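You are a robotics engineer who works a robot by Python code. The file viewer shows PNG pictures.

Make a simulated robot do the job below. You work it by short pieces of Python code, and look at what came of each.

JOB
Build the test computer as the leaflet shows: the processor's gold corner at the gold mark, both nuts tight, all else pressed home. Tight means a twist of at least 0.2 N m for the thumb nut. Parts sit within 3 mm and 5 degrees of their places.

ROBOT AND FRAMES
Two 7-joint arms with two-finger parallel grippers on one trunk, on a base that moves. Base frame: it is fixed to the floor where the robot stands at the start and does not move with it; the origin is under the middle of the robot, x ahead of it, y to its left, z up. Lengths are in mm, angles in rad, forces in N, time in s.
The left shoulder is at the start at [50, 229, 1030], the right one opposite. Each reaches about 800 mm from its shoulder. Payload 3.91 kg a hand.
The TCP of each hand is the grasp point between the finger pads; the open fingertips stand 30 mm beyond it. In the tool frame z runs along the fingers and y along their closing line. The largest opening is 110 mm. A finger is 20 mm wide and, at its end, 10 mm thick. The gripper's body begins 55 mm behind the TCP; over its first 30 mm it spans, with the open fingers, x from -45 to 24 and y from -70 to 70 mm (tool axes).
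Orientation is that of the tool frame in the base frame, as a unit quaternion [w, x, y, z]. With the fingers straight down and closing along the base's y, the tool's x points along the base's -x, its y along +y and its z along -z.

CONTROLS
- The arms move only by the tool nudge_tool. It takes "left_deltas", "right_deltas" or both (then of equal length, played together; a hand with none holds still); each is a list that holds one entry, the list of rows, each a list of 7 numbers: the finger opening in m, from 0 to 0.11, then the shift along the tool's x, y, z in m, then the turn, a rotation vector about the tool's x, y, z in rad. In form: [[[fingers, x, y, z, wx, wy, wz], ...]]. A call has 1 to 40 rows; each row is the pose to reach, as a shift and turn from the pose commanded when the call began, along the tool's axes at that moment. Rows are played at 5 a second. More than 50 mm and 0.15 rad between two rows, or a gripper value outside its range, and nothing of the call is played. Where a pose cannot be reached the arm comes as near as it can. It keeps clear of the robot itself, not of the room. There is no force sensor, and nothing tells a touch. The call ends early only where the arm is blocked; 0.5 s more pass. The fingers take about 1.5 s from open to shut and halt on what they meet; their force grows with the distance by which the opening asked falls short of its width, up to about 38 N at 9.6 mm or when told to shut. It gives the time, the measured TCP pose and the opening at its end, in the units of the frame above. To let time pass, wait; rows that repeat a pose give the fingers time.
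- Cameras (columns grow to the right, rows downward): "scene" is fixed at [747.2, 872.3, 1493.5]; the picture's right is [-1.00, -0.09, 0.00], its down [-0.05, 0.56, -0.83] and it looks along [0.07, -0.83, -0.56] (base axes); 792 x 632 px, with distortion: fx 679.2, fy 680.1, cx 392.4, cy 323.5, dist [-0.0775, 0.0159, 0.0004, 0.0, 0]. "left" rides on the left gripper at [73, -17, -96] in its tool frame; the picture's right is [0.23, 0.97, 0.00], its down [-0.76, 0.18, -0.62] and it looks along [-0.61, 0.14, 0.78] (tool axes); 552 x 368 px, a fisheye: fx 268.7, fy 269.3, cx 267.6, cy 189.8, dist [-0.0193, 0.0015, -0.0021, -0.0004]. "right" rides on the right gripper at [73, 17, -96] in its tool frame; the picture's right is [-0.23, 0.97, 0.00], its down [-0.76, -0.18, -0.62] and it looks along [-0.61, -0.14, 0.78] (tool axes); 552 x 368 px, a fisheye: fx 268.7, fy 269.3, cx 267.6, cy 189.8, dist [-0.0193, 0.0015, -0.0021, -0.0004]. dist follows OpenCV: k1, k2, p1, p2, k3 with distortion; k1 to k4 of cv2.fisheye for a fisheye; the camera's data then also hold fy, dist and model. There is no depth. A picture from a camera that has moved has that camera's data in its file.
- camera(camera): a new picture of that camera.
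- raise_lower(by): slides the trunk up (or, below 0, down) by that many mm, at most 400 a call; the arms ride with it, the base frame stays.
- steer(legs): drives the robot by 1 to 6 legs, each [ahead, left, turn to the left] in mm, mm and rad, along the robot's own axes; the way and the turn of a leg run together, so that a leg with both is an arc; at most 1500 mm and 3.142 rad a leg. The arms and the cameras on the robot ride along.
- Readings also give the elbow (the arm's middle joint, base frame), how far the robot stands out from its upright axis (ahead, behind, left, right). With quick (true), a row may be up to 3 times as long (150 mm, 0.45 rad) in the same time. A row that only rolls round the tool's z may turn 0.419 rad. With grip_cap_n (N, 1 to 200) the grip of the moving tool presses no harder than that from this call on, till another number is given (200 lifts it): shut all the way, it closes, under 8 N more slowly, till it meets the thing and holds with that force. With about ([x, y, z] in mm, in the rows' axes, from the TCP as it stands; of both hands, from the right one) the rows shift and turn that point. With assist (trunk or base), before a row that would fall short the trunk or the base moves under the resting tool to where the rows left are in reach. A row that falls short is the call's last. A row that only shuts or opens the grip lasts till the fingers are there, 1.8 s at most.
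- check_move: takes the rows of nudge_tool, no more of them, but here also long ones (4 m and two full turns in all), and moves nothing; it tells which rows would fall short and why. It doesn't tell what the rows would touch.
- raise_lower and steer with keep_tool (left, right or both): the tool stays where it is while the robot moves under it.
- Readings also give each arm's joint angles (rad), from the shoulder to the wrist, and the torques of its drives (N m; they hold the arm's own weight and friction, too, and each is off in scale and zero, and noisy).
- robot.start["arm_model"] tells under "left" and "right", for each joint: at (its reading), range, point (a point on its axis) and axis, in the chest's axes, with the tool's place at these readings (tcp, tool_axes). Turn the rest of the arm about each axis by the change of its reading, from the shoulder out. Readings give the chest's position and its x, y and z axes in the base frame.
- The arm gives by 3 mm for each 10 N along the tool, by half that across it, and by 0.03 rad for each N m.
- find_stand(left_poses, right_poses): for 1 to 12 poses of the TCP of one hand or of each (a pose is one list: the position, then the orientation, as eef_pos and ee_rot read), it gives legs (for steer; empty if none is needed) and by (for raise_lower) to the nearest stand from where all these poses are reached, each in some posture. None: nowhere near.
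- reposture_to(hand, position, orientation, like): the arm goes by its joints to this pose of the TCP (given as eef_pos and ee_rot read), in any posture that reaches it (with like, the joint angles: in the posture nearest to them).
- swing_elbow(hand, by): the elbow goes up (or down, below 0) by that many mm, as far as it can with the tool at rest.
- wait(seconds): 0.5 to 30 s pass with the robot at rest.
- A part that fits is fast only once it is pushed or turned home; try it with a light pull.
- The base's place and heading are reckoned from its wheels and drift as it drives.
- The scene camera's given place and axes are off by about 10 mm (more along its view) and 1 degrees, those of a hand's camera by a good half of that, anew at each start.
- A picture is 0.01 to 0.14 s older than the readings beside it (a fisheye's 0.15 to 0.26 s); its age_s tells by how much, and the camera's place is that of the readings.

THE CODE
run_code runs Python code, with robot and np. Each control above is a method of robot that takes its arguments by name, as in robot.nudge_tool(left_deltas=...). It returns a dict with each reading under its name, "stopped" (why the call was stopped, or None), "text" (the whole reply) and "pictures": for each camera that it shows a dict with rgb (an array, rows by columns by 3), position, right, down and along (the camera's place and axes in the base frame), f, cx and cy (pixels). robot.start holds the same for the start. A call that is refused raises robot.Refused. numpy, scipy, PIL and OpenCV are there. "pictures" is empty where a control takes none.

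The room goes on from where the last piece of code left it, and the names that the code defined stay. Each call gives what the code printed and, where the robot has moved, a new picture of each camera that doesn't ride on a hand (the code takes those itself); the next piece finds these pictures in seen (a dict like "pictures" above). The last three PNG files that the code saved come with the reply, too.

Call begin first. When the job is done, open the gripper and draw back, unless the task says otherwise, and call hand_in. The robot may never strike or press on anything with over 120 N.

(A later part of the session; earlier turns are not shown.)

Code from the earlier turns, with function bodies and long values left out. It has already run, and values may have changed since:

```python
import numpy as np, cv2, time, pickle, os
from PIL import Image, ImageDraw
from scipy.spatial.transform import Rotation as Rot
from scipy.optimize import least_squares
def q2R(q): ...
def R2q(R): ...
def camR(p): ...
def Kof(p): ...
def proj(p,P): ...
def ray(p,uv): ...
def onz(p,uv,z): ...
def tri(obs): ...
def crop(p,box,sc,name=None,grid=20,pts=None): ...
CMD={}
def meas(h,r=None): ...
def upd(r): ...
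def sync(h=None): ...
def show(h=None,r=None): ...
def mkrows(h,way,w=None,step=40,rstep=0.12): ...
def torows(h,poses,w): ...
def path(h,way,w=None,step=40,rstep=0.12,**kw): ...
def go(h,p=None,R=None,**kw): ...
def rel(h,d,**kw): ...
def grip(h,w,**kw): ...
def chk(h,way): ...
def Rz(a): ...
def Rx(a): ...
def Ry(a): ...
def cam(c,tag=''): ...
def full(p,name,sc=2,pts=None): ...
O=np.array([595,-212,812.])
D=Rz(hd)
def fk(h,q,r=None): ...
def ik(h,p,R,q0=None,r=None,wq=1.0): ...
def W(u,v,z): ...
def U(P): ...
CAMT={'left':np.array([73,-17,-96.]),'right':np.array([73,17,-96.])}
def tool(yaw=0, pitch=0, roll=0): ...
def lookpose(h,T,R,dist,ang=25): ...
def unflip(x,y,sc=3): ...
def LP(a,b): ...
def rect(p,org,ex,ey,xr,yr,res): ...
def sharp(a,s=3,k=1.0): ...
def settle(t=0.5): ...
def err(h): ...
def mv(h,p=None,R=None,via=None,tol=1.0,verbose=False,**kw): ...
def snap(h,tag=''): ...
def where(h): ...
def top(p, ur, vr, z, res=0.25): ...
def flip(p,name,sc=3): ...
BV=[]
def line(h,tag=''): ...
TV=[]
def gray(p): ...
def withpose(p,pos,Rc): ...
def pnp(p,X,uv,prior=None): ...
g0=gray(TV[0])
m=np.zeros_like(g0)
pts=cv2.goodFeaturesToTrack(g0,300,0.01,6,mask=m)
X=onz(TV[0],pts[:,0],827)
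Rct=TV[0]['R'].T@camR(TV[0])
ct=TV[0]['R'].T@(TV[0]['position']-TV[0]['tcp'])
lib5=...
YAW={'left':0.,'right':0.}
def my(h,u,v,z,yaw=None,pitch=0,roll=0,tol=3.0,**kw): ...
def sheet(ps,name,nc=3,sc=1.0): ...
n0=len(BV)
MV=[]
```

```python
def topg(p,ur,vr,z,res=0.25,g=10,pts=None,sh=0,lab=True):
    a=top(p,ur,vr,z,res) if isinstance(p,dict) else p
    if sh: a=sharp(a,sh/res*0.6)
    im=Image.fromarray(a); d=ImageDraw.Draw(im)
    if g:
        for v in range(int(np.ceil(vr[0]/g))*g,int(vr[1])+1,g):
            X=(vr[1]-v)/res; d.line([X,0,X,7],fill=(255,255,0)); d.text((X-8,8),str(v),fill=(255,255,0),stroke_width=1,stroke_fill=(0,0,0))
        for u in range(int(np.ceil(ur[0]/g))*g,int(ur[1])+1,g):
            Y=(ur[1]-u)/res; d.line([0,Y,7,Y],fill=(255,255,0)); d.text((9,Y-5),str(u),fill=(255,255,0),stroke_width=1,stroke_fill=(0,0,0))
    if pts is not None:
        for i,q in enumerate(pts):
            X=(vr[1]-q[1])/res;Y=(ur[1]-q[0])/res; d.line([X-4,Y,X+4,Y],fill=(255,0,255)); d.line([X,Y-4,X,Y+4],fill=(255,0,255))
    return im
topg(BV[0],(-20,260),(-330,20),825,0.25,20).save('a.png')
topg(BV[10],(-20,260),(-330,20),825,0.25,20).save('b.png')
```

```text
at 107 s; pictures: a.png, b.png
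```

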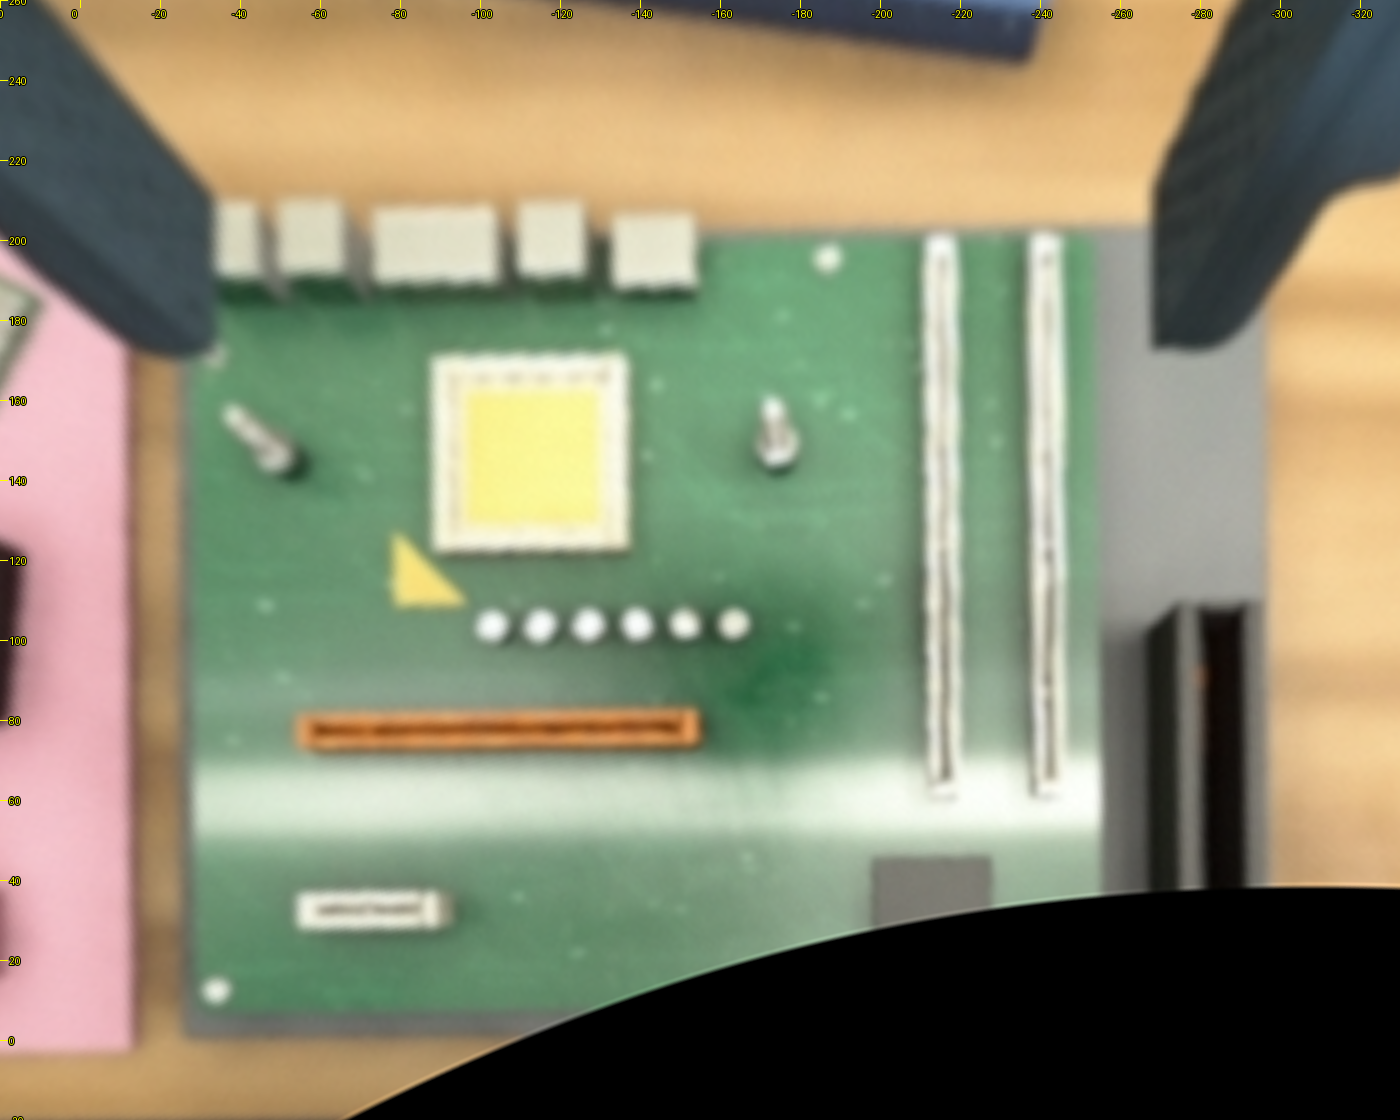

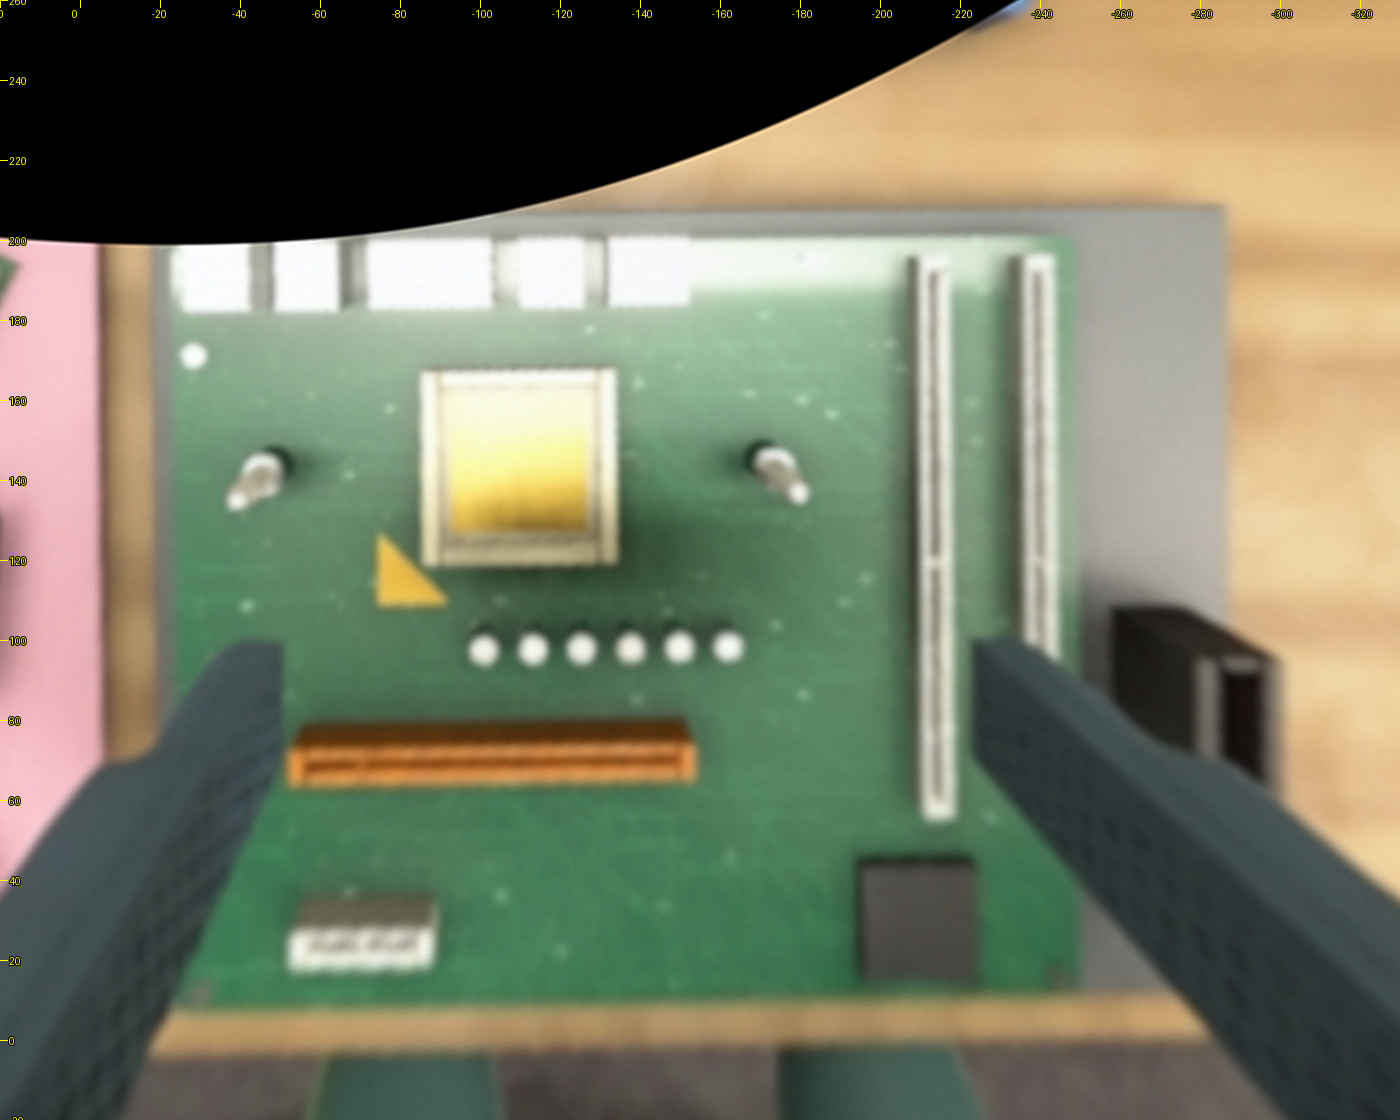

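```python
dd=np.array([p['R'].T@(p['position']-p['tcp']) for p in BV+MV]); print(dd.mean(0),dd.std(0))
rr=np.array([Rot.from_matrix(p['R'].T@camR(p)).as_rotvec() for p in BV+MV]); print(rr.mean(0)*1000,rr.std(0)*1000)
lib6=r'''
from scipy.sparse import lil_matrix
RCT0={}; HE={'left':np.zeros(6),'right':np.zeros(6)}; INTR={'left':np.zeros(4),'right':np.zeros(4)}
def he(c,x=None):
    x=HE[c] if x is None else x
    return CAMT[c]+x[:3], Rot.from_rotvec(x[3:]/200).as_matrix()@RCT0[c]
def readpose(p):
    c=p['cam']; R=p['R']; R2=camR(p)@RCT0[c].T
    Rm=Rot.from_rotvec(0.5*Rot.from_matrix(R2@R.T).as_rotvec()).as_matrix()@R
    return 0.5*(p['tcp']+p['position']-Rm@CAMT[c]),Rm
def mkview(p,t,R,x=None,k=None):
    ct,Rc=he(p['cam'],x); q=withpose(p,t+R@ct,R@Rc); q['t']=t; q['Rt']=R
    k=INTR[p['cam']] if k is None else k
    b=p.get('raw',p); q['raw']=b
    q['f']=b['f']+k[0]; q['fy']=b['fy']+k[0]; q['cx']=b['cx']+k[1]; q['cy']=b['cy']+k[2]; q['dist']=b['dist']+np.array([k[3]/200,0,0,0])
    return q
def init(p):
    b=p.get('raw',p); return mkview(b,*readpose(b))
def Wn(X): return np.atleast_2d(X)@D.T+np.array([O[0],O[1],0])
def tproj(q,Pt): return proj(q,np.atleast_2d(Pt)@q['Rt'].T+q['t'])
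def gmask(q):
    if 'mask' in q['raw']: return q['raw']['mask']
    m=np.zeros((368,552),np.uint8); cv2.circle(m,(268,190),282,1,-1); m[:3]=0; m[:,:3]=0; m[:,-3:]=0
    w=q['w']/2
    for s in (-1,1):
        for z0,z1,t,xx in [(-60,-10,24,13),(-10,5,20,12),(5,32,13,11)]:
            P=np.array([[x,s*y,z] for x in(-xx,xx) for y in (w-2,w+t) for z in np.linspace(z0,z1,4)])
            cv2.fillConvexPoly(m,cv2.convexHull(tproj(q,P).astype(np.int32)),0)
    poly=np.array([(20,230),(60,205),(100,222),(200,246),(300,261),(440,264),(475,330),(480,368),(20,368)]) if q['cam']=='left' else np.array([(500,215),(440,218),(350,245),(250,260),(100,262),(70,330),(70,368),(520,368)])
    cv2.fillPoly(m,[poly.astype(np.int32)],0)
    q['raw']['mask']=m; return m
PRES=0.35
def patch(q,X,half,res=PRES):
    n=int(round(half/res))+12; a=np.arange(-n,n+1)*res
    V,Uu=np.meshgrid(-a,-a); P=Wn(np.c_[X[0]+Uu.ravel(),X[1]+V.ravel(),np.full(V.size,X[2])])
    uv=proj(q,P).astype(np.float32).reshape(V.shape+(2,))
    b=q['raw']
    if 'g' not in b: b['g']=np.log(cv2.cvtColor(b['rgb'],cv2.COLOR_RGB2GRAY).astype(np.float32)+30)
    g=cv2.remap(b['g'],uv[...,0],uv[...,1],cv2.INTER_CUBIC,borderMode=cv2.BORDER_REPLICATE)
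    g=cv2.GaussianBlur(g,(0,0),1.2)-cv2.GaussianBlur(g,(0,0),5)
    return g[12:-12,12:-12]
def visible(q,X,half=4,maxd=420,minel=0.5):
    Pw=Wn(X)[0]; d=q['position']-Pw; dist=np.linalg.norm(d)
    if dist>maxd or d[2]/dist<minel: return False
    uv=np.round(proj(q,Wn(np.array(X)+np.array([[a,b,0] for a in(-half,0,half) for b in (-half,0,half)])))).astype(int)
    if uv.min()<0 or uv[:,0].max()>551 or uv[:,1].max()>367: return False
    return bool(gmask(q)[uv[:,1],uv[:,0]].all())
def match(q,L,srch):
    g=patch(q,L['X'],L['half']+srch); T=L['T']
    c=cv2.matchTemplate(g,T,cv2.TM_CCOEFF_NORMED); i,j=np.unravel_index(c.argmax(),c.shape)
    if i in(0,c.shape[0]-1) or j in(0,c.shape[1]-1): return None
    s=c[i-1:i+2,j-1:j+2].astype(float)
    gx=(s[1,2]-s[1,0])/2; gy=(s[2,1]-s[0,1])/2; hxx=s[1,2]+s[1,0]-2*s[1,1]; hyy=s[2,1]+s[0,1]-2*s[1,1]; hxy=(s[2,2]+s[0,0]-s[0,2]-s[2,0])/4
    H=np.array([[hxx,hxy],[hxy,hyy]])
    if np.linalg.det(H)<=1e-9: return None
    d=-np.linalg.solve(H,[gx,gy])
    if np.abs(d).max()>1.2: return None
    m=(c.shape[0]-1)/2
    Xm=L['X']+np.array([-(i+d[1]-m)*PRES,-(j+d[0]-m)*PRES,0])
    return proj(q,Wn(Xm))[0],float(c[i,j]),Xm
def newL(q,X,half=4,name=''):
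    X=np.array(X,float); return {'X':X,'half':half,'T':patch(q,X,half),'name':name,'on':True}
def observe(VS,LM,srch,thr=0.75):
    obs=[]
    for i,q in enumerate(VS):
        for j,L in enumerate(LM):
            if L['on'] and visible(q,L['X'],L['half']):
                m=match(q,L,srch)
                if m and m[1]>thr: obs.append((i,j,m[0][0],m[0][1],m[1]))
    return np.array(obs)
def BA(VS,LM,obs,fit_intr=False,sig=0.25,nfev=25,fixL=False):
    nv,nl=len(VS),len(LM); vi=obs[:,0].astype(int); li=obs[:,1].astype(int); cams=['left','right']
    RP=[readpose(q['raw']) for q in VS]
    x0=np.r_[np.concatenate([np.r_[q['t']-rp[0],200*Rot.from_matrix(q['Rt']@rp[1].T).as_rotvec()] for q,rp in zip(VS,RP)]),np.concatenate([L['X'] for L in LM]),HE['left'],HE['right'],INTR['left'],INTR['right']]
    o1=6*nv; o2=o1+3*nl; o3=o2+12; idx=[np.where(vi==i)[0] for i in range(nv)]; X0=x0[o1:o2].copy()
    def views(x):
        out=[]
        for i,(q,rp) in enumerate(zip(VS,RP)):
            k=cams.index(q['cam']); out.append(mkview(q['raw'],rp[0]+x[6*i:6*i+3],Rot.from_rotvec(x[6*i+3:6*i+6]/200).as_matrix()@rp[1],x[o2+6*k:o2+6*k+6],x[o3+4*k:o3+4*k+4]))
        return out
    def rep(x):
        X=Wn(x[o1:o2].reshape(-1,3)); r=np.zeros((len(obs),2))
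        for q,ii in zip(views(x),idx):
            if len(ii): r[ii]=proj(q,X[li[ii]])-obs[ii,2:4]
        return r
    pw=np.r_[np.tile([1/.6]*3+[1/.2]*3,nv),np.full(3*nl,100. if fixL else 1/30.),np.full(12,1/5.),np.full(8,1/2. if fit_intr else 100.)]
    xp=np.zeros_like(x0); xp[o1:o2]=X0
    if not fit_intr: xp[o3:]=x0[o3:]
    x=x0.copy()
    for it in range(nfev):
        r=rep(x); n=len(obs); J=lil_matrix((2*n,len(x))); rows=np.arange(n); import scipy.sparse as sp
        I=[];Jc=[];Vv=[]
        ck=np.array([cams.index(q['cam']) for q in VS])[vi]
        for base,stride,cnt,k,who in [(0,6,nv,6,vi),(o1,3,nl,3,li),(o2,6,2,6,ck),(o3,4,2,4,ck)]:
            for a in range(k):
                xx=x.copy(); xx[base+a:base+stride*cnt:stride]+=0.01; dr=(rep(xx)-r)/0.01
                for c in (0,1): I.append(2*rows+c); Jc.append(base+stride*who+a); Vv.append(dr[:,c])
        J=sp.csr_matrix((np.concatenate(Vv),(np.concatenate(I),np.concatenate(Jc))),shape=(2*n,len(x)))
        e=np.linalg.norm(r,axis=1); s2=max(sig,np.median(e)); w=np.repeat(1/(1+(e/(2*s2))**2)/s2**2,2)
        H=(J.T@sp.diags(w)@J).toarray()+np.diag(pw**2); gq=J.T@(w*r.ravel())+pw**2*(x-xp)
        dx=-np.linalg.solve(H,gq); x+=dx
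        if np.abs(dx).max()<0.01: break
    HE['left']=x[o2:o2+6]; HE['right']=x[o2+6:o3]; INTR['left']=x[o3:o3+4]; INTR['right']=x[o3+4:]
    for j,L in enumerate(LM): L['X']=x[o1+3*j:o1+3*j+3].copy()
    VS[:]=views(x); e=np.linalg.norm(rep(x),axis=1); sd=np.sqrt(np.diag(np.linalg.inv(H)))
    P6=x[:o1].reshape(-1,6)
    print('BA it',it,'obs',len(obs),'med err',np.median(e).round(3),'90%',np.percentile(e,90).round(2),'HE',HE['left'],HE['right'],'sd',sd[o2:o3],'intr',INTR['left'],INTR['right'],'pose dev',P6.std(0))
    return e
def retemplate(VS,LM,obs,e,mx=1.0):
    for j,L in enumerate(LM):
        ii=np.where((obs[:,1]==j)&(e<mx))[0]; L['n']=len(ii); al=np.where(obs[:,1]==j)[0]; L['e']=np.median(e[al]) if len(al) else 9
        if len(ii)>=2:
            Ts=[patch(VS[int(obs[i,0])],L['X'],L['half']) for i in ii]; L['T']=np.mean([t/t.std() for t in Ts],0).astype(np.float32)
'''
open('lib6.py','w').write(lib6); exec(lib6)
RCT0['left']=Rot.from_rotvec(rr.mean(0)).as_matrix(); RCT0['right']=np.diag([1,-1,1])@RCT0['left']@np.diag([-1,1,1]); print(RCT0)
VS=[init(p) for p in BV+MV]
q=VS[1]; a=q['rgb'].copy(); a[gmask(q)==0]//=2; Image.fromarray(a).resize((1104,736)).save('a.png')
LM=[newL(VS[0],(145,-112.5,827),28,'socket')]
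LM=[]
for X,h in [((116,-86,825),11),((104,-103,825),6),((104,-163,825),6),((12.5,-34,825),6),((195.5,-187,825),6),((158,-189,825),8),((109,-46,825),5),((112,-198,825),7),((46,-198,825),6)]:
    LM.append(newL(VS[0],X,h))
obs=observe(VS,LM,9,0.7); print(np.bincount(obs[:,0].astype(int)),np.bincount(obs[:,1].astype(int)))
e=BA(VS,LM,obs)
for L in LM: print(L['X'])
```

```text
[ 72.21 -16.73 -95.96] [1.13 1.   0.84]
[-566.54 -450.57 1287.39] [1.21 1.68 1.24]
{'left': array([[ 0.23, -0.76, -0.61],
       [ 0.97,  0.18,  0.14],
       [ 0.  , -0.62,  0.78]]), 'right': array([[-0.23, -0.76, -0.61],
       [ 0.97, -0.18, -0.14],
       [-0.  , -0.62,  0.78]])}
[9 5 7 9 8 6 6 5 4 6 5 5 5 4 3 8 0 0 2 0 0 1 2 5] [ 7 17 16  6 10  6 15 14 14]
BA it 5 obs 105 med err 0.129 90% 0.4 HE [ 2.5  -0.04 -0.06 -1.54 -0.72  1.01] [0. 0. 0. 0. 0. 0.] sd [0.33 0.29 4.45 0.2  0.25 0.22 5.   5.   5.   5.   5.   5.  ] intr [-0.  0.  0. -0.] [0. 0. 0. 0.] pose dev [0.31 0.3  0.35 0.03 0.03 0.04]
[115.9  -83.88 823.54]
[ 102.17 -102.62  829.43]
[ 101.9  -161.99  829.45]
[ 11.84 -30.08 822.59]
[ 196.06 -186.    822.52]
[ 158.61 -187.88  821.38]
[109.76 -41.87 821.48]
[ 111.69 -196.76  821.18]
[  45.14 -196.3   822.26]
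at 107 s; pictures: a.png
```

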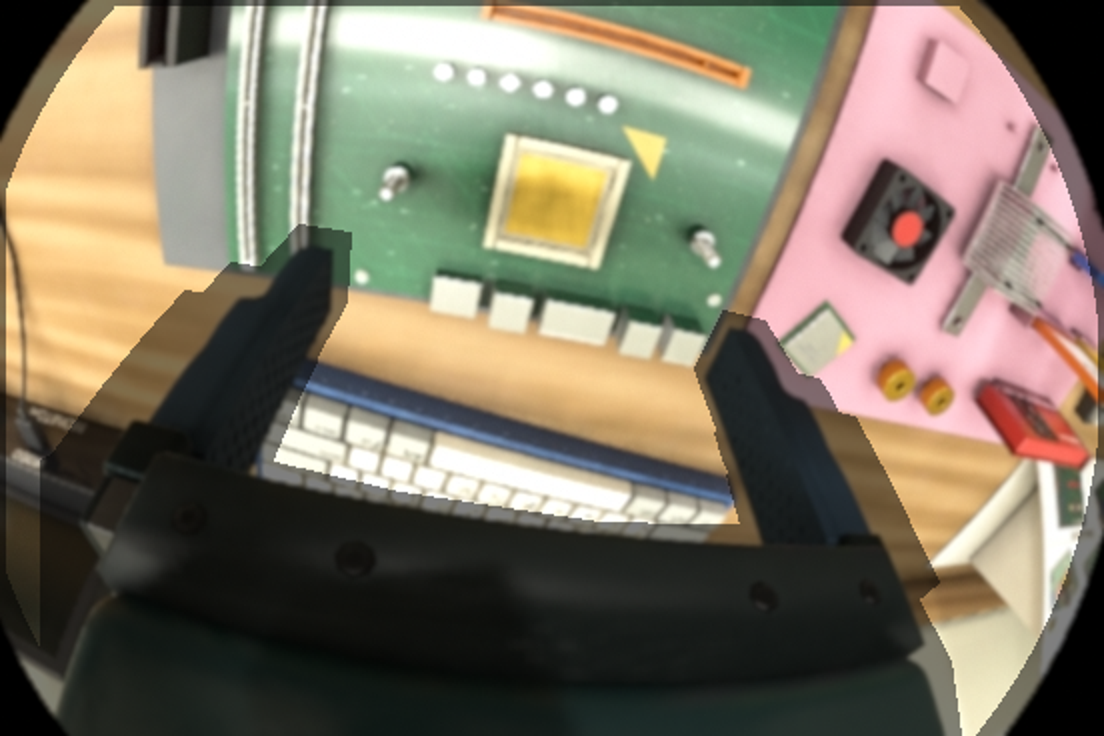

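```python
TVs=[]
for u,v,z,yaw,pi,ro in [(150,-130,960,0,25,0),(110,-130,940,0,-25,0),(130,-130,960,0,0,25),(130,-130,960,0,0,-25),(120,-90,950,90,30,0),(120,-130,940,90,-25,0),(70,-130,960,170,15,0),(130,-130,940,170,-25,0)]:
    R=tool(yaw,pi,ro); q,e_=ik('left',W(u,v,z),R)
    if e_>1: print('skip',u,v,z,yaw,pi,ro,e_); continue
    my('left',u,v,z,yaw,pi,ro); TVs.append(snap('left','board')); where('left')
my('left',120,-100,1000,90); my('left',120,120,1020,60)
sheet(TVs,'a.png')
```

```text
left uvz [ 152.05 -129.73  960.5 ] err [-2.05 -0.27 -0.5 ] rerr [ 0.01 -0.12  0.13] w 110.1 q [1.864, 0.405, -1.84, 1.819, -1.782, 1.292, -1.682] tau [14.01, 0.57, 6.29, -1.55, -0.47, -0.06, 0.04]
left uvz [ 110.67 -130.76  942.  ] err [-0.67  0.76 -2.  ] rerr [-0.03  0.23  0.13] w 110.1 q [1.667, 0.26, -1.71, 1.276, -1.084, 1.723, -2.128] tau [17.08, 1.22, 5.83, -0.88, 0.18, 0.1, 0.07]
left uvz [ 131.82 -130.34  962.1 ] err [-1.82  0.34 -2.1 ] rerr [ 0.02 -0.1  -0.01] w 110.1 q [1.861, 0.082, -1.895, 1.37, -1.375, 1.758, -1.937] tau [14.75, 2.05, 5.43, -2.3, -0.21, 0.31, 0.02]
left uvz [ 130.34 -130.36  961.4 ] err [-0.34  0.36 -1.4 ] rerr [-0.27  0.06 -0.02] w 110.1 q [1.646, 0.599, -1.613, 1.702, -1.304, 1.178, -2.082] tau [15.16, -0.01, 6.74, -0.5, 0.07, -0.35, 0.09]
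left uvz [119.31 -90.19 948.8 ] err [0.69 0.19 1.2 ] rerr [0.07 0.25 0.05] w 110.1 q [1.868, 0.159, -1.965, 1.51, -1.412, 1.752, -0.323] tau [15.28, 1.55, 4.9, -2.3, -0.29, 0.4, 0.07]
left uvz [ 119.79 -128.9   939.9 ] err [ 0.21 -1.1   0.1 ] rerr [-0.14  0.11 -0.01] w 110.1 q [1.642, 0.614, -1.676, 1.749, -1.325, 1.108, -0.494] tau [14.75, 0.33, 6.91, -0.63, 0.05, -0.44, 0.05]
left uvz [  70.29 -129.29  959.3 ] err [-0.29 -0.71  0.7 ] rerr [-0.11  0.1   0.14] w 110.1 q [1.89, 0.319, -1.899, 1.611, -1.047, 1.485, 0.997] tau [14.22, 0.52, 5.76, -2.06, 0.07, 0.11, -0.01]
left uvz [ 129.15 -129.73  940.3 ] err [ 0.85 -0.27 -0.3 ] rerr [-0.27 -0.14  0.04] w 110.1 q [1.984, 0.394, -2.053, 1.929, -1.768, 1.051, 1.421] tau [13.77, 1.17, 5.52, -2.23, -0.45, -0.13, 0.01]
at 136 s; pictures: scene, a.png
```

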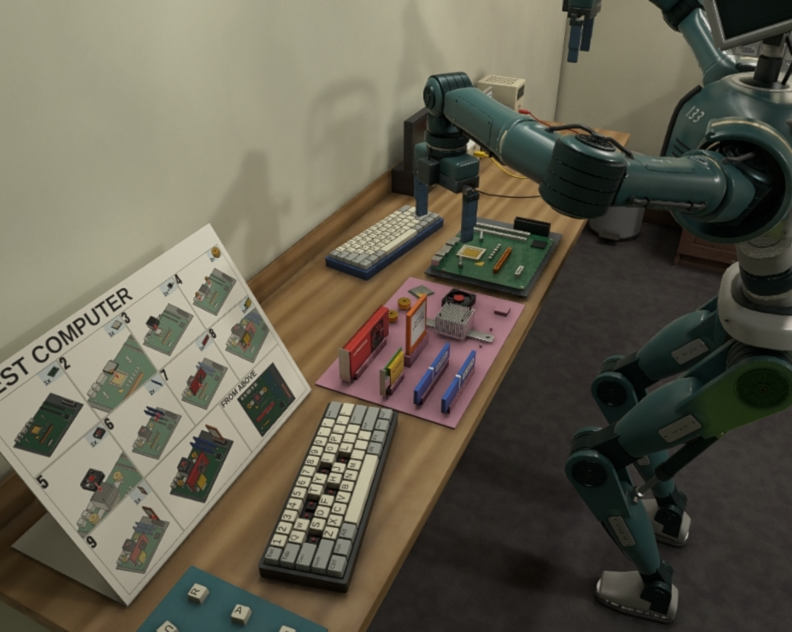

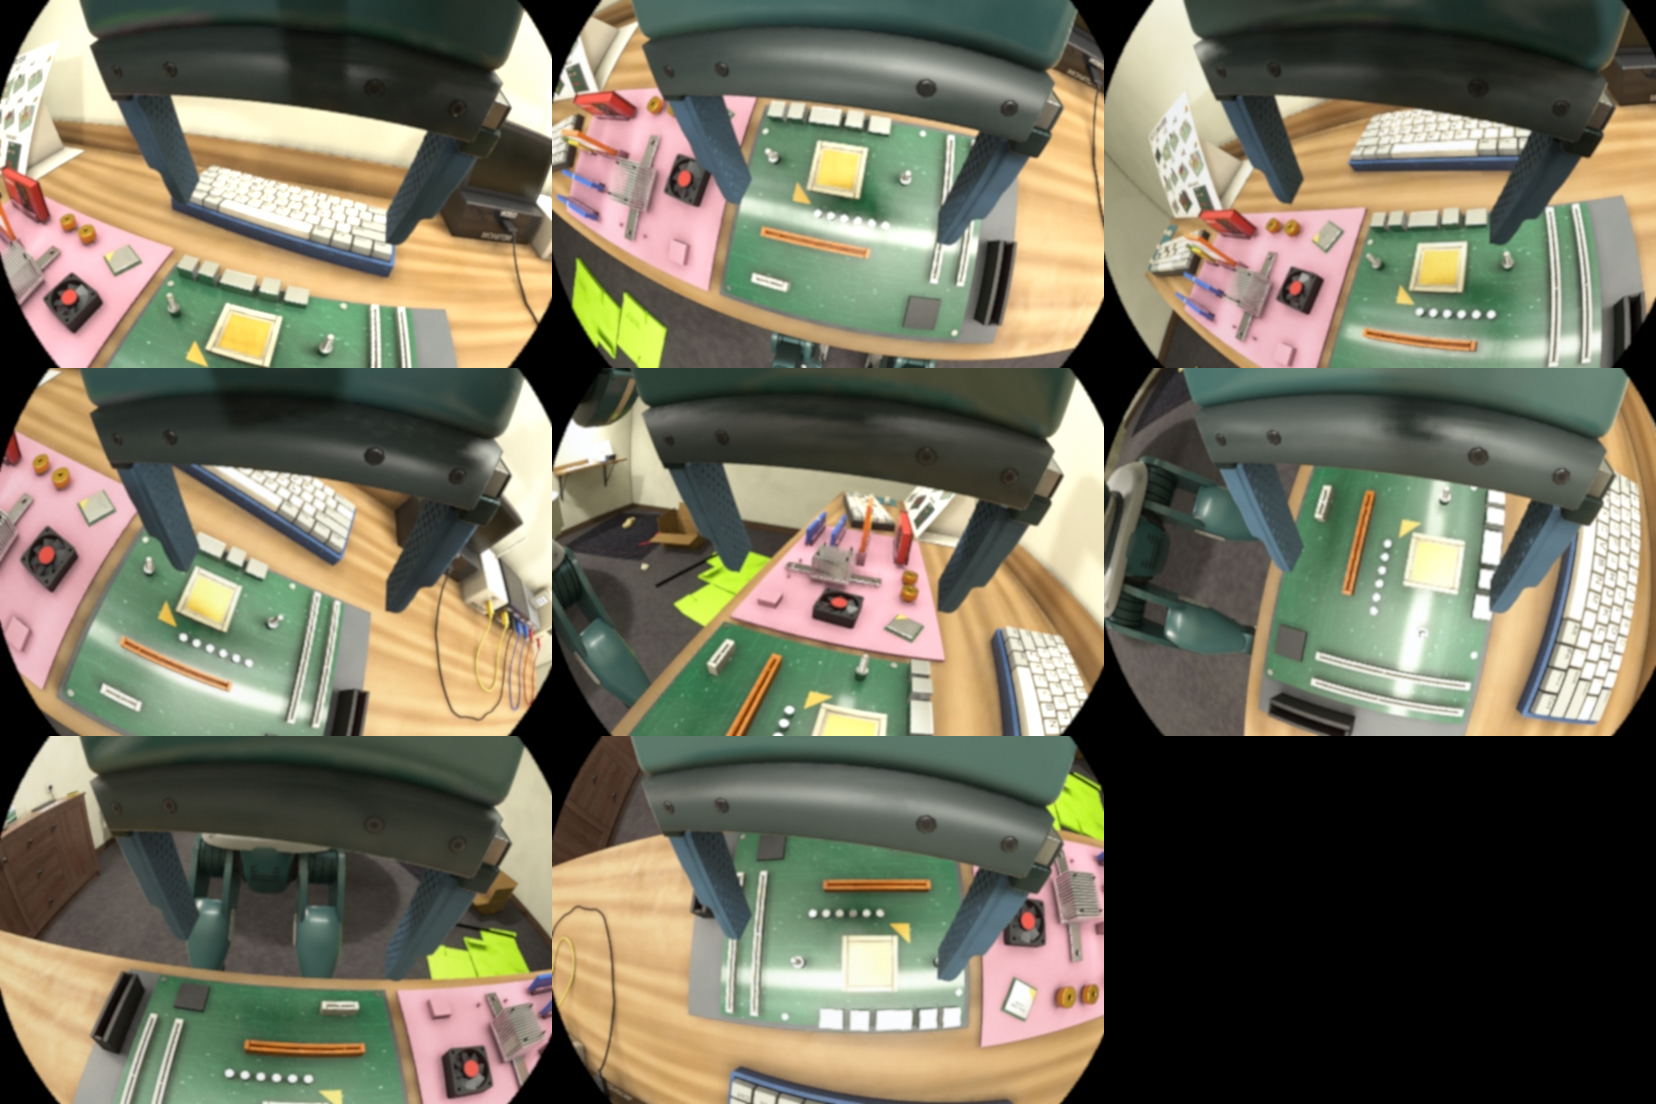

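```python
sync('right'); RV=[]
my('right',60,-330,1020,0)
for u,v,z,yaw,pi,ro in [(110,-200,950,0,0,0),(90,-180,940,0,-20,0),(60,-170,930,20,25,0),(130,-220,960,0,0,25),(120,-200,950,-90,0,0),(110,-200,950,-180,0,0),(110,-200,940,-270,0,0),(110,-240,930,-280,25,0),(110,-270,920,-280,45,0)]:
    R=tool(yaw,pi,ro)
    my('right',u,v,z,yaw,pi,ro); RV.append(snap('right','board')); where('right')
sheet(RV,'a.png')
```

```text
right uvz [ 110.73 -200.84  950.8 ] err [-0.73  0.84 -0.8 ] rerr [-0.25  0.07 -0.02] w 110.0 q [1.833, 0.286, -1.82, 1.606, -1.321, 1.393, -1.876] tau [12.87, 0.84, 3.91, -1.64, -0.01, -0.1, 0.07]
right uvz [  91.56 -178.8   939.2 ] err [-1.56 -1.2   0.8 ] rerr [-0.1   0.22  0.07] w 110.0 q [1.717, 0.175, -1.782, 1.347, -1.073, 1.567, -2.021] tau [13.32, 0.84, 3.74, -1.01, 0.23, 0.01, 0.1]
right uvz [  59.97 -169.94  930.6 ] err [ 0.03 -0.06 -0.6 ] rerr [0.18 0.02 0.11] w 110.0 q [1.899, 0.288, -1.922, 2.061, -1.868, 1.147, -1.62] tau [10.63, 0.38, 3.61, -1.67, -0.29, -0.09, 0.04]
right uvz [ 131.35 -221.28  959.2 ] err [-1.35  1.28  0.8 ] rerr [ 0.06 -0.32 -0.06] w 110.0 q [1.73, 0.569, -1.737, 1.688, -1.229, 1.096, -2.101] tau [12.96, -0.04, 4.54, -0.9, 0.13, -0.43, 0.11]
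right uvz [ 120.54 -199.69  949.5 ] err [-0.54 -0.31  0.5 ] rerr [-0.09  0.07  0.04] w 110.0 q [1.96, 0.225, -2.009, 1.564, -1.171, 1.251, -0.375] tau [12.87, 0.83, 3.58, -2.15, -0.03, -0.08, 0.06]
right uvz [ 110.97 -200.32  949.1 ] err [-0.97  0.32  0.9 ] rerr [-0.02  0.11 -0.13] w 110.0 q [2.122, 0.152, -2.206, 1.609, -0.974, 1.091, 1.126] tau [12.16, 1.17, 3.06, -2.61, -0.06, -0.08, 0.1]
right uvz [ 111.17 -199.72  939.6 ] err [-1.17 -0.28  0.4 ] rerr [-0.03  0.16 -0.22] w 110.0 q [2.178, 0.08, -2.32, 1.604, -0.857, 0.995, 2.63] tau [12.0, 1.85, 2.3, -2.95, -0.03, -0.04, 0.04]
right uvz [ 111.08 -238.32  929.9 ] err [-1.08 -1.68  0.1 ] rerr [-0.1  -0.18 -0.23] w 110.0 q [2.136, 0.463, -2.351, 1.85, -0.895, 0.6, 2.621] tau [12.13, -0.35, 3.36, -2.31, 0.07, -0.4, 0.09]
right uvz [ 111.19 -269.38  920.4 ] err [-1.19 -0.62 -0.4 ] rerr [-0.13  0.02 -0.24] w 110.0 q [1.904, 0.817, -2.201, 1.916, -0.838, 0.475, 2.276] tau [11.53, -1.19, 3.74, -0.87, 0.18, -0.52, 0.16]
at 164 s; pictures: scene, a.png
```

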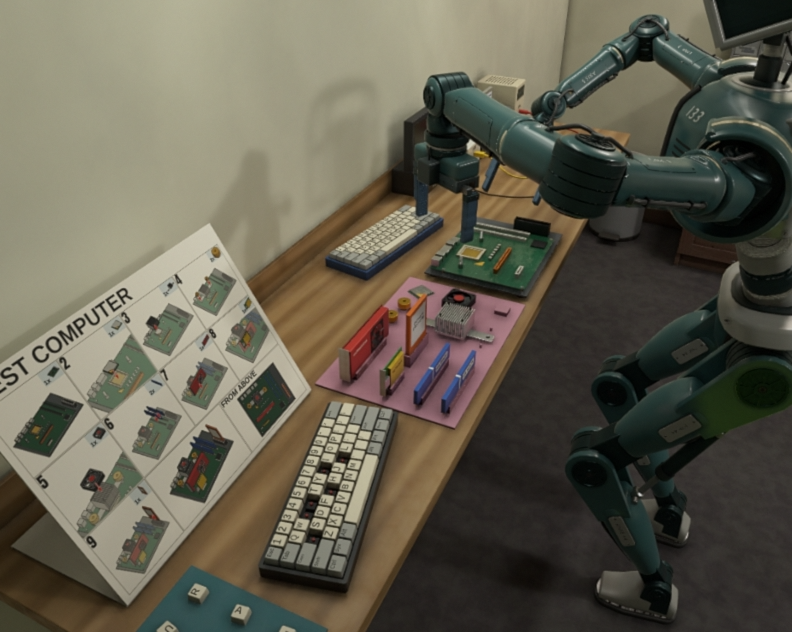

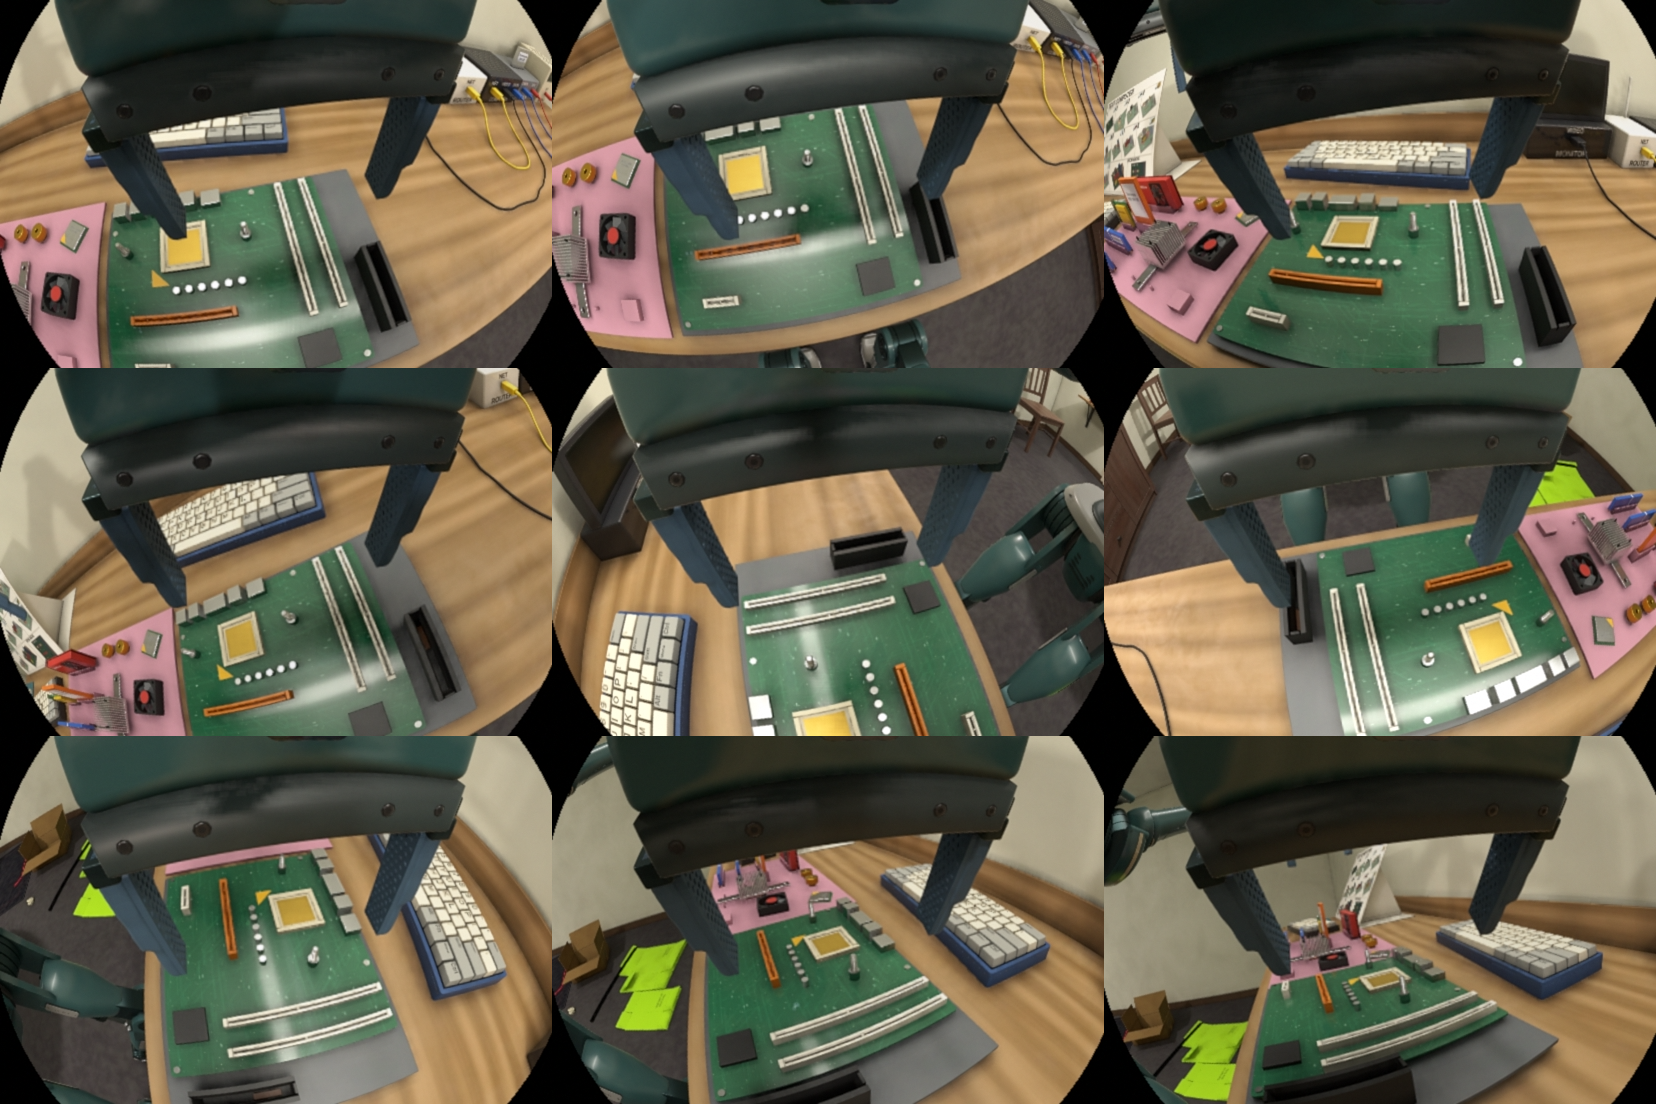

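```python
t0=time.time()
VS+= [init(p) for p in TVs+RV]
for L in LM: L['T']=patch(VS[0],L['X'],L['half'])
obs=observe(VS,LM,9,0.7); e=BA(VS,LM,obs); retemplate(VS,LM,obs,e)
obs=observe(VS,LM,4,0.7); e=BA(VS,LM,obs); retemplate(VS,LM,obs,e)
print(np.bincount(obs[:,0].astype(int)))
for L in LM: print(L['X'],L['n'])
def mosaic(VS,ur,vr,z,res=0.35,band=False,maxd=330,minel=0.6):
    st=[]
    us=np.arange(ur[1],ur[0],-res); vs=np.arange(vr[1],vr[0],-res); V,Uu=np.meshgrid(vs,us)
    P=Wn(np.c_[Uu.ravel(),V.ravel(),np.full(V.size,z)])
    for q in VS:
        d=q['position']-P; dist=np.linalg.norm(d,axis=1); ok=((dist<maxd)&(d[:,2]/dist>minel)).reshape(V.shape)
        if not ok.any(): continue
        uv=proj(q,P).astype(np.float32).reshape(V.shape+(2,))
        m=(cv2.remap(gmask(q),uv[...,0],uv[...,1],cv2.INTER_NEAREST)>0)&ok
        if band:
            g=np.log(cv2.cvtColor(q['rgb'],cv2.COLOR_RGB2GRAY).astype(np.float32)+30)
            g=cv2.remap(g,uv[...,0],uv[...,1],cv2.INTER_CUBIC,borderMode=cv2.BORDER_REPLICATE); g=cv2.GaussianBlur(g,(0,0),1.2)-cv2.GaussianBlur(g,(0,0),5)
        else: g=cv2.remap(q['rgb'],uv[...,0],uv[...,1],cv2.INTER_CUBIC).astype(np.float32)
        g[~m]=np.nan; st.append(g)
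    st=np.sort(np.array(st),axis=0); n=(~np.isnan(st)).sum(0)
    med=np.take_along_axis(st,np.maximum((n-1)//2,0)[None],0)[0]
    return np.nan_to_num(med),n
print(time.time()-t0)
```

```text
BA it 6 obs 203 med err 0.136 90% 0.37 HE [ 2.5  -0.01  2.04 -1.52 -0.6   0.96] [ 7.34  1.79 -2.33  1.02  0.77  0.77] sd [0.27 0.24 0.47 0.17 0.2  0.17 0.51 0.5  0.56 0.35 0.39 0.24] intr [-0.  0.  0. -0.] [-0.  0.  0. -0.] pose dev [0.31 0.27 0.34 0.03 0.03 0.04]
BA it 4 obs 216 med err 0.131 90% 0.3 HE [ 2.44  0.1   1.98 -1.44 -0.55  0.96] [ 7.4   1.8  -2.28  1.06  0.73  0.75] sd [0.26 0.23 0.47 0.16 0.19 0.17 0.48 0.47 0.55 0.32 0.36 0.23] intr [ 0.  0. -0. -0.] [-0.  0.  0. -0.] pose dev [0.3  0.27 0.34 0.03 0.03 0.05]
[9 5 7 9 8 7 6 6 6 6 5 7 6 4 4 8 1 0 2 0 0 1 2 5 3 8 6 7 3 8 6 6 8 5 7 8 5 8 8 6]
[115.71 -83.96 820.9 ] 22
[ 102.05 -102.55  827.21] 30
[ 101.99 -162.16  827.29] 30
[ 11.76 -30.06 820.29] 13
[ 196.   -186.07  820.44] 22
[ 158.56 -188.04  819.29] 19
[109.64 -41.77 819.25] 27
[ 111.53 -196.91  819.15] 26
[  45.54 -196.39  820.42] 26
5.146864891052246
at 164 s; pictures: none, as the robot has not moved
```

```python
t0=time.time()
a,n=mosaic(VS,(-10,220),(-300,-10),819.3,0.3); topg(a.astype(np.uint8),(-10,220),(-300,-10),0,0.3,20).save('a.png')
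a,n=mosaic(VS,(-20,260),(-30,380),808,0.35,maxd=400); topg(a.astype(np.uint8),(-20,260),(-30,380),0,0.35,20).save('b.png')
gb,nb=mosaic(VS,(-10,220),(-300,-10),819.3,0.35,band=True)
Image.fromarray(np.clip(128+gb*1500,0,255).astype(np.uint8)).resize((1243,987)).save('c.png')
print(time.time()-t0)
```

```text
28.686164379119873
at 164 s; pictures: a.png, b.png, c.png
```

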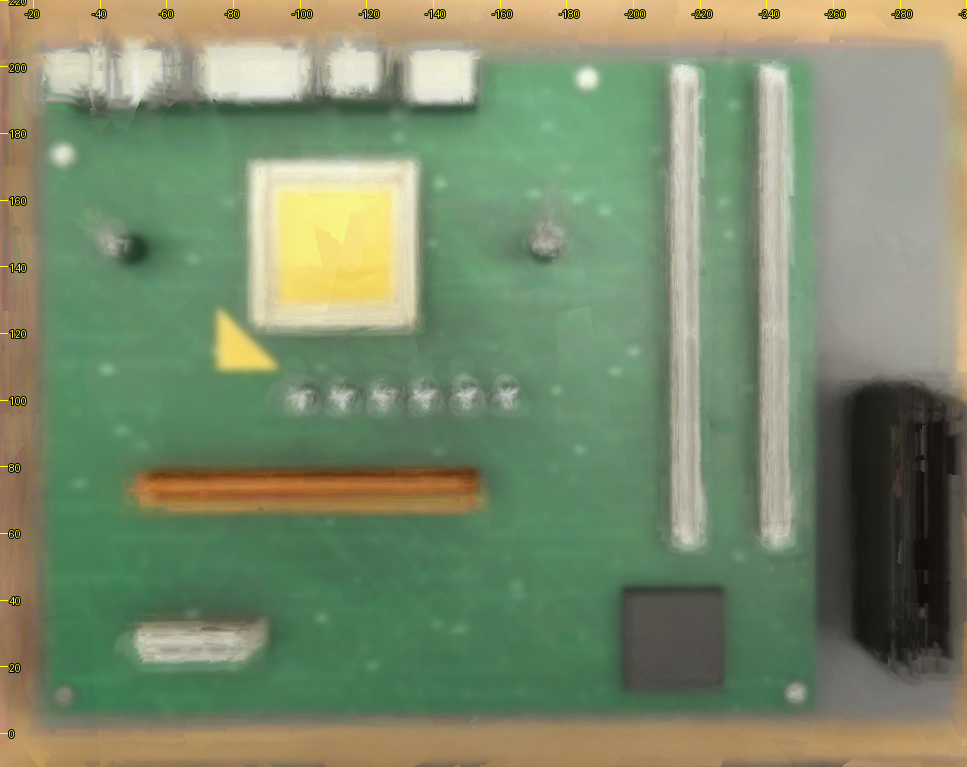

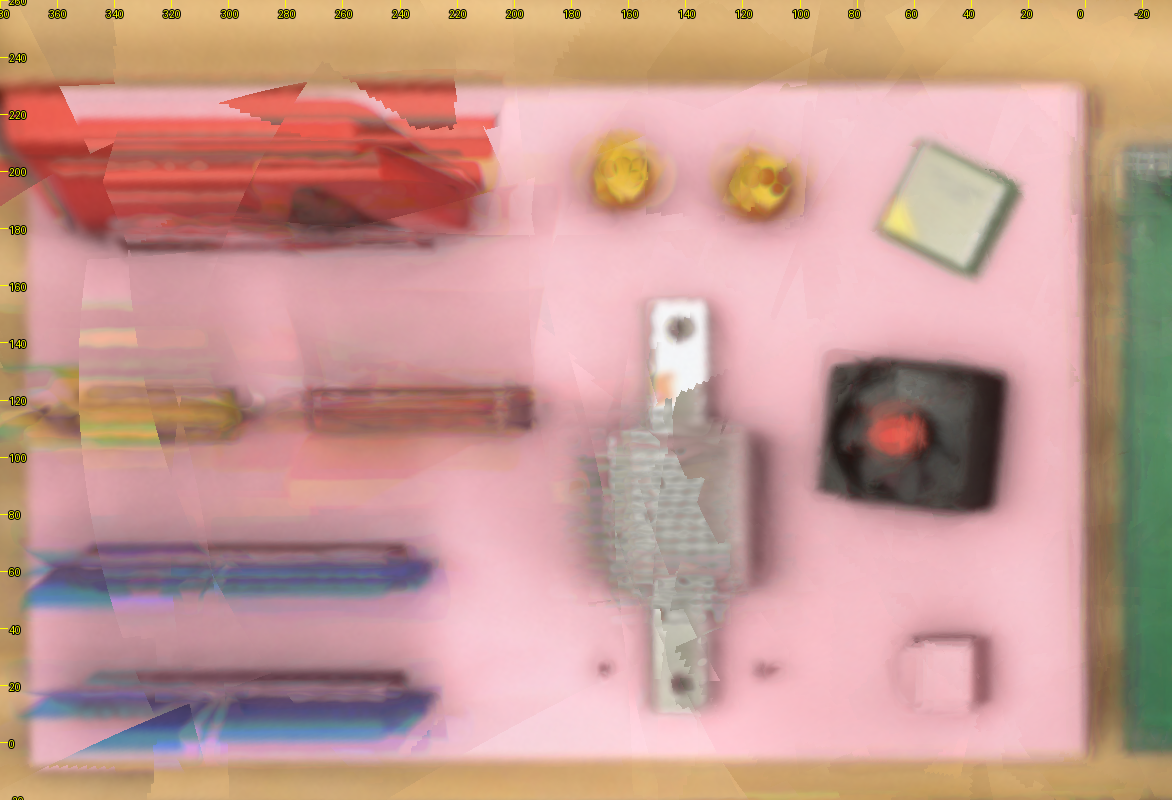

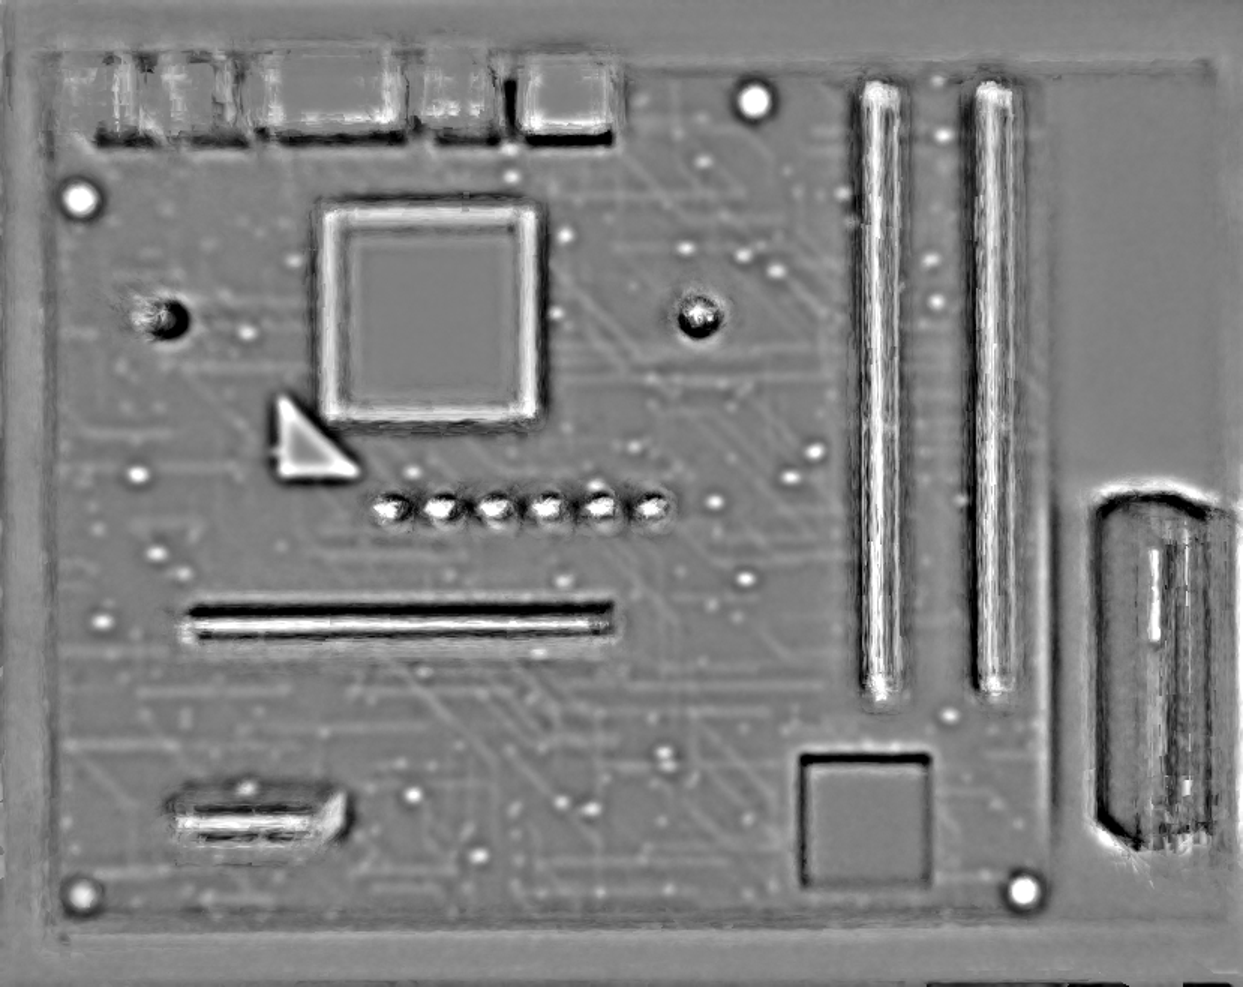

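```python
t0=time.time()
from scipy.ndimage import maximum_filter
g=gb; mx=(g==maximum_filter(g,15))&(g>0.028)
nL=0
for i,j in zip(*np.where(mx)):
    if min(i,j)<12 or i>g.shape[0]-13 or j>g.shape[1]-13: continue
    w=g[i-10:i+11,j-10:j+11]; ring=np.r_[w[:3].ravel(),w[-3:].ravel(),w[:,:3].ravel(),w[:,-3:].ravel()]
    if np.abs(ring).max()<0.75*g[i,j]:
        X=np.array([220-i*.35,-10-j*.35,819.3])
        if min(np.linalg.norm(L['X'][:2]-X[:2]) for L in LM)<3: continue
        LM.append({'X':X,'half':3.5,'T':w.astype(np.float32).copy(),'name':'speck','on':True}); nL+=1
print(nL)
def sweep(q,uv,VS,zs,half=4.5):
    best=(-1,None)
    X0=U(onz(q,uv,zs[len(zs)//2])[0])
    oth=[o for o in VS if o is not q and o['cam']==q['cam'] and visible(o,X0,half) and np.linalg.norm(o['position']-q['position'])>40]
    if len(oth)<3: return best
    oth=sorted(oth,key=lambda o:np.linalg.norm(o['position']-q['position']))[:5]
    for z in zs:
        X=U(onz(q,uv,z)[0]); T=patch(q,X,half)
        sc=sorted([cv2.matchTemplate(patch(o,X,half+1.4),T,cv2.TM_CCOEFF_NORMED).max() for o in oth])[-3:]
        if np.mean(sc)>best[0]: best=(np.mean(sc),X)
    return best
def autoL(q,VS,LM,n=60,zs=np.arange(804,850,3.),cond=lambda X:True,thr=0.85):
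    g=cv2.cvtColor(q['rgb'],cv2.COLOR_RGB2GRAY); m=cv2.erode(gmask(q),np.ones((15,15),np.uint8))
    pts=cv2.goodFeaturesToTrack(g,400,0.01,9,mask=m,blockSize=5)[:,0]; k=0; tr=0
    for uv in pts:
        X=U(onz(q,uv,825)[0])
        if not(cond(X) and X[0]>-15 and visible(q,X,4.5,330,0.6)) or min(np.linalg.norm(L['X'][:2]-X[:2]) for L in LM)<7: continue
        s,X=sweep(q,uv,VS,zs); tr+=1
        if s>thr and zs[0]<X[2]<zs[-1] and min(np.linalg.norm(L['X']-X) for L in LM)>6: LM.append(newL(q,X,4.5,'auto')); k+=1
        if tr>=n: break
    return k
for i in (0,4,6,8,10,13): print(autoL(VS[i],VS,LM,n=60),end=' ')
print(time.time()-t0,len(LM))
```

```text
50
52 37 37 20 31 26 50.729483127593994 262
at 164 s; pictures: none, as the robot has not moved
```

```python
t0=time.time()
for i in (15,16,18,19,20,21,23): print(autoL(VS[i],VS,LM,n=45,zs=np.arange(802,862,3.),cond=lambda X:X[1]>-10,thr=0.8),end=' ')
print(time.time()-t0,len(LM))
obs=observe(VS,LM,3,0.75); e=BA(VS,LM,obs,nfev=8); retemplate(VS,LM,obs,e)
print(time.time()-t0)
obs=observe(VS,LM,2,0.8); e=BA(VS,LM,obs,nfev=8); retemplate(VS,LM,obs,e)
print(np.bincount(obs[:,0].astype(int)))
print(time.time()-t0)
```

```text
25 19 14 10 13 7 5 43.55631637573242 355
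BA it 7 obs 4356 med err 0.259 90% 1.52 HE [ 2.37  0.28  1.57 -1.38 -0.53  1.02] [ 6.61  1.72 -3.12  0.93  1.36  0.86] sd [0.13 0.12 0.4  0.05 0.05 0.11 0.24 0.23 0.43 0.09 0.1  0.13] intr [ 0.    0.    0.   -0.01] [ 0.  0.  0. -0.] pose dev [0.35 0.41 0.5  0.08 0.14 0.13]
69.96830892562866
BA it 7 obs 4425 med err 0.234 90% 0.9 HE [ 2.39  0.3   1.66 -1.36 -0.54  0.98] [ 6.51  1.71 -2.97  0.92  1.44  0.81] sd [0.13 0.12 0.4  0.05 0.05 0.11 0.24 0.23 0.43 0.09 0.1  0.13] intr [ 0.    0.01  0.   -0.02] [ 0.    0.    0.   -0.01] pose dev [0.35 0.37 0.5  0.09 0.14 0.15]
[186 158 110 121 128 131 111 129 120 113 136  81 122 133  65 138  72  37  84  23  63  56  38 128 126 133 143 158  68 144  95 105 136 111  95 161 117 134 130
  70  16]
93.38721489906311
at 164 s; pictures: none, as the robot has not moved
```

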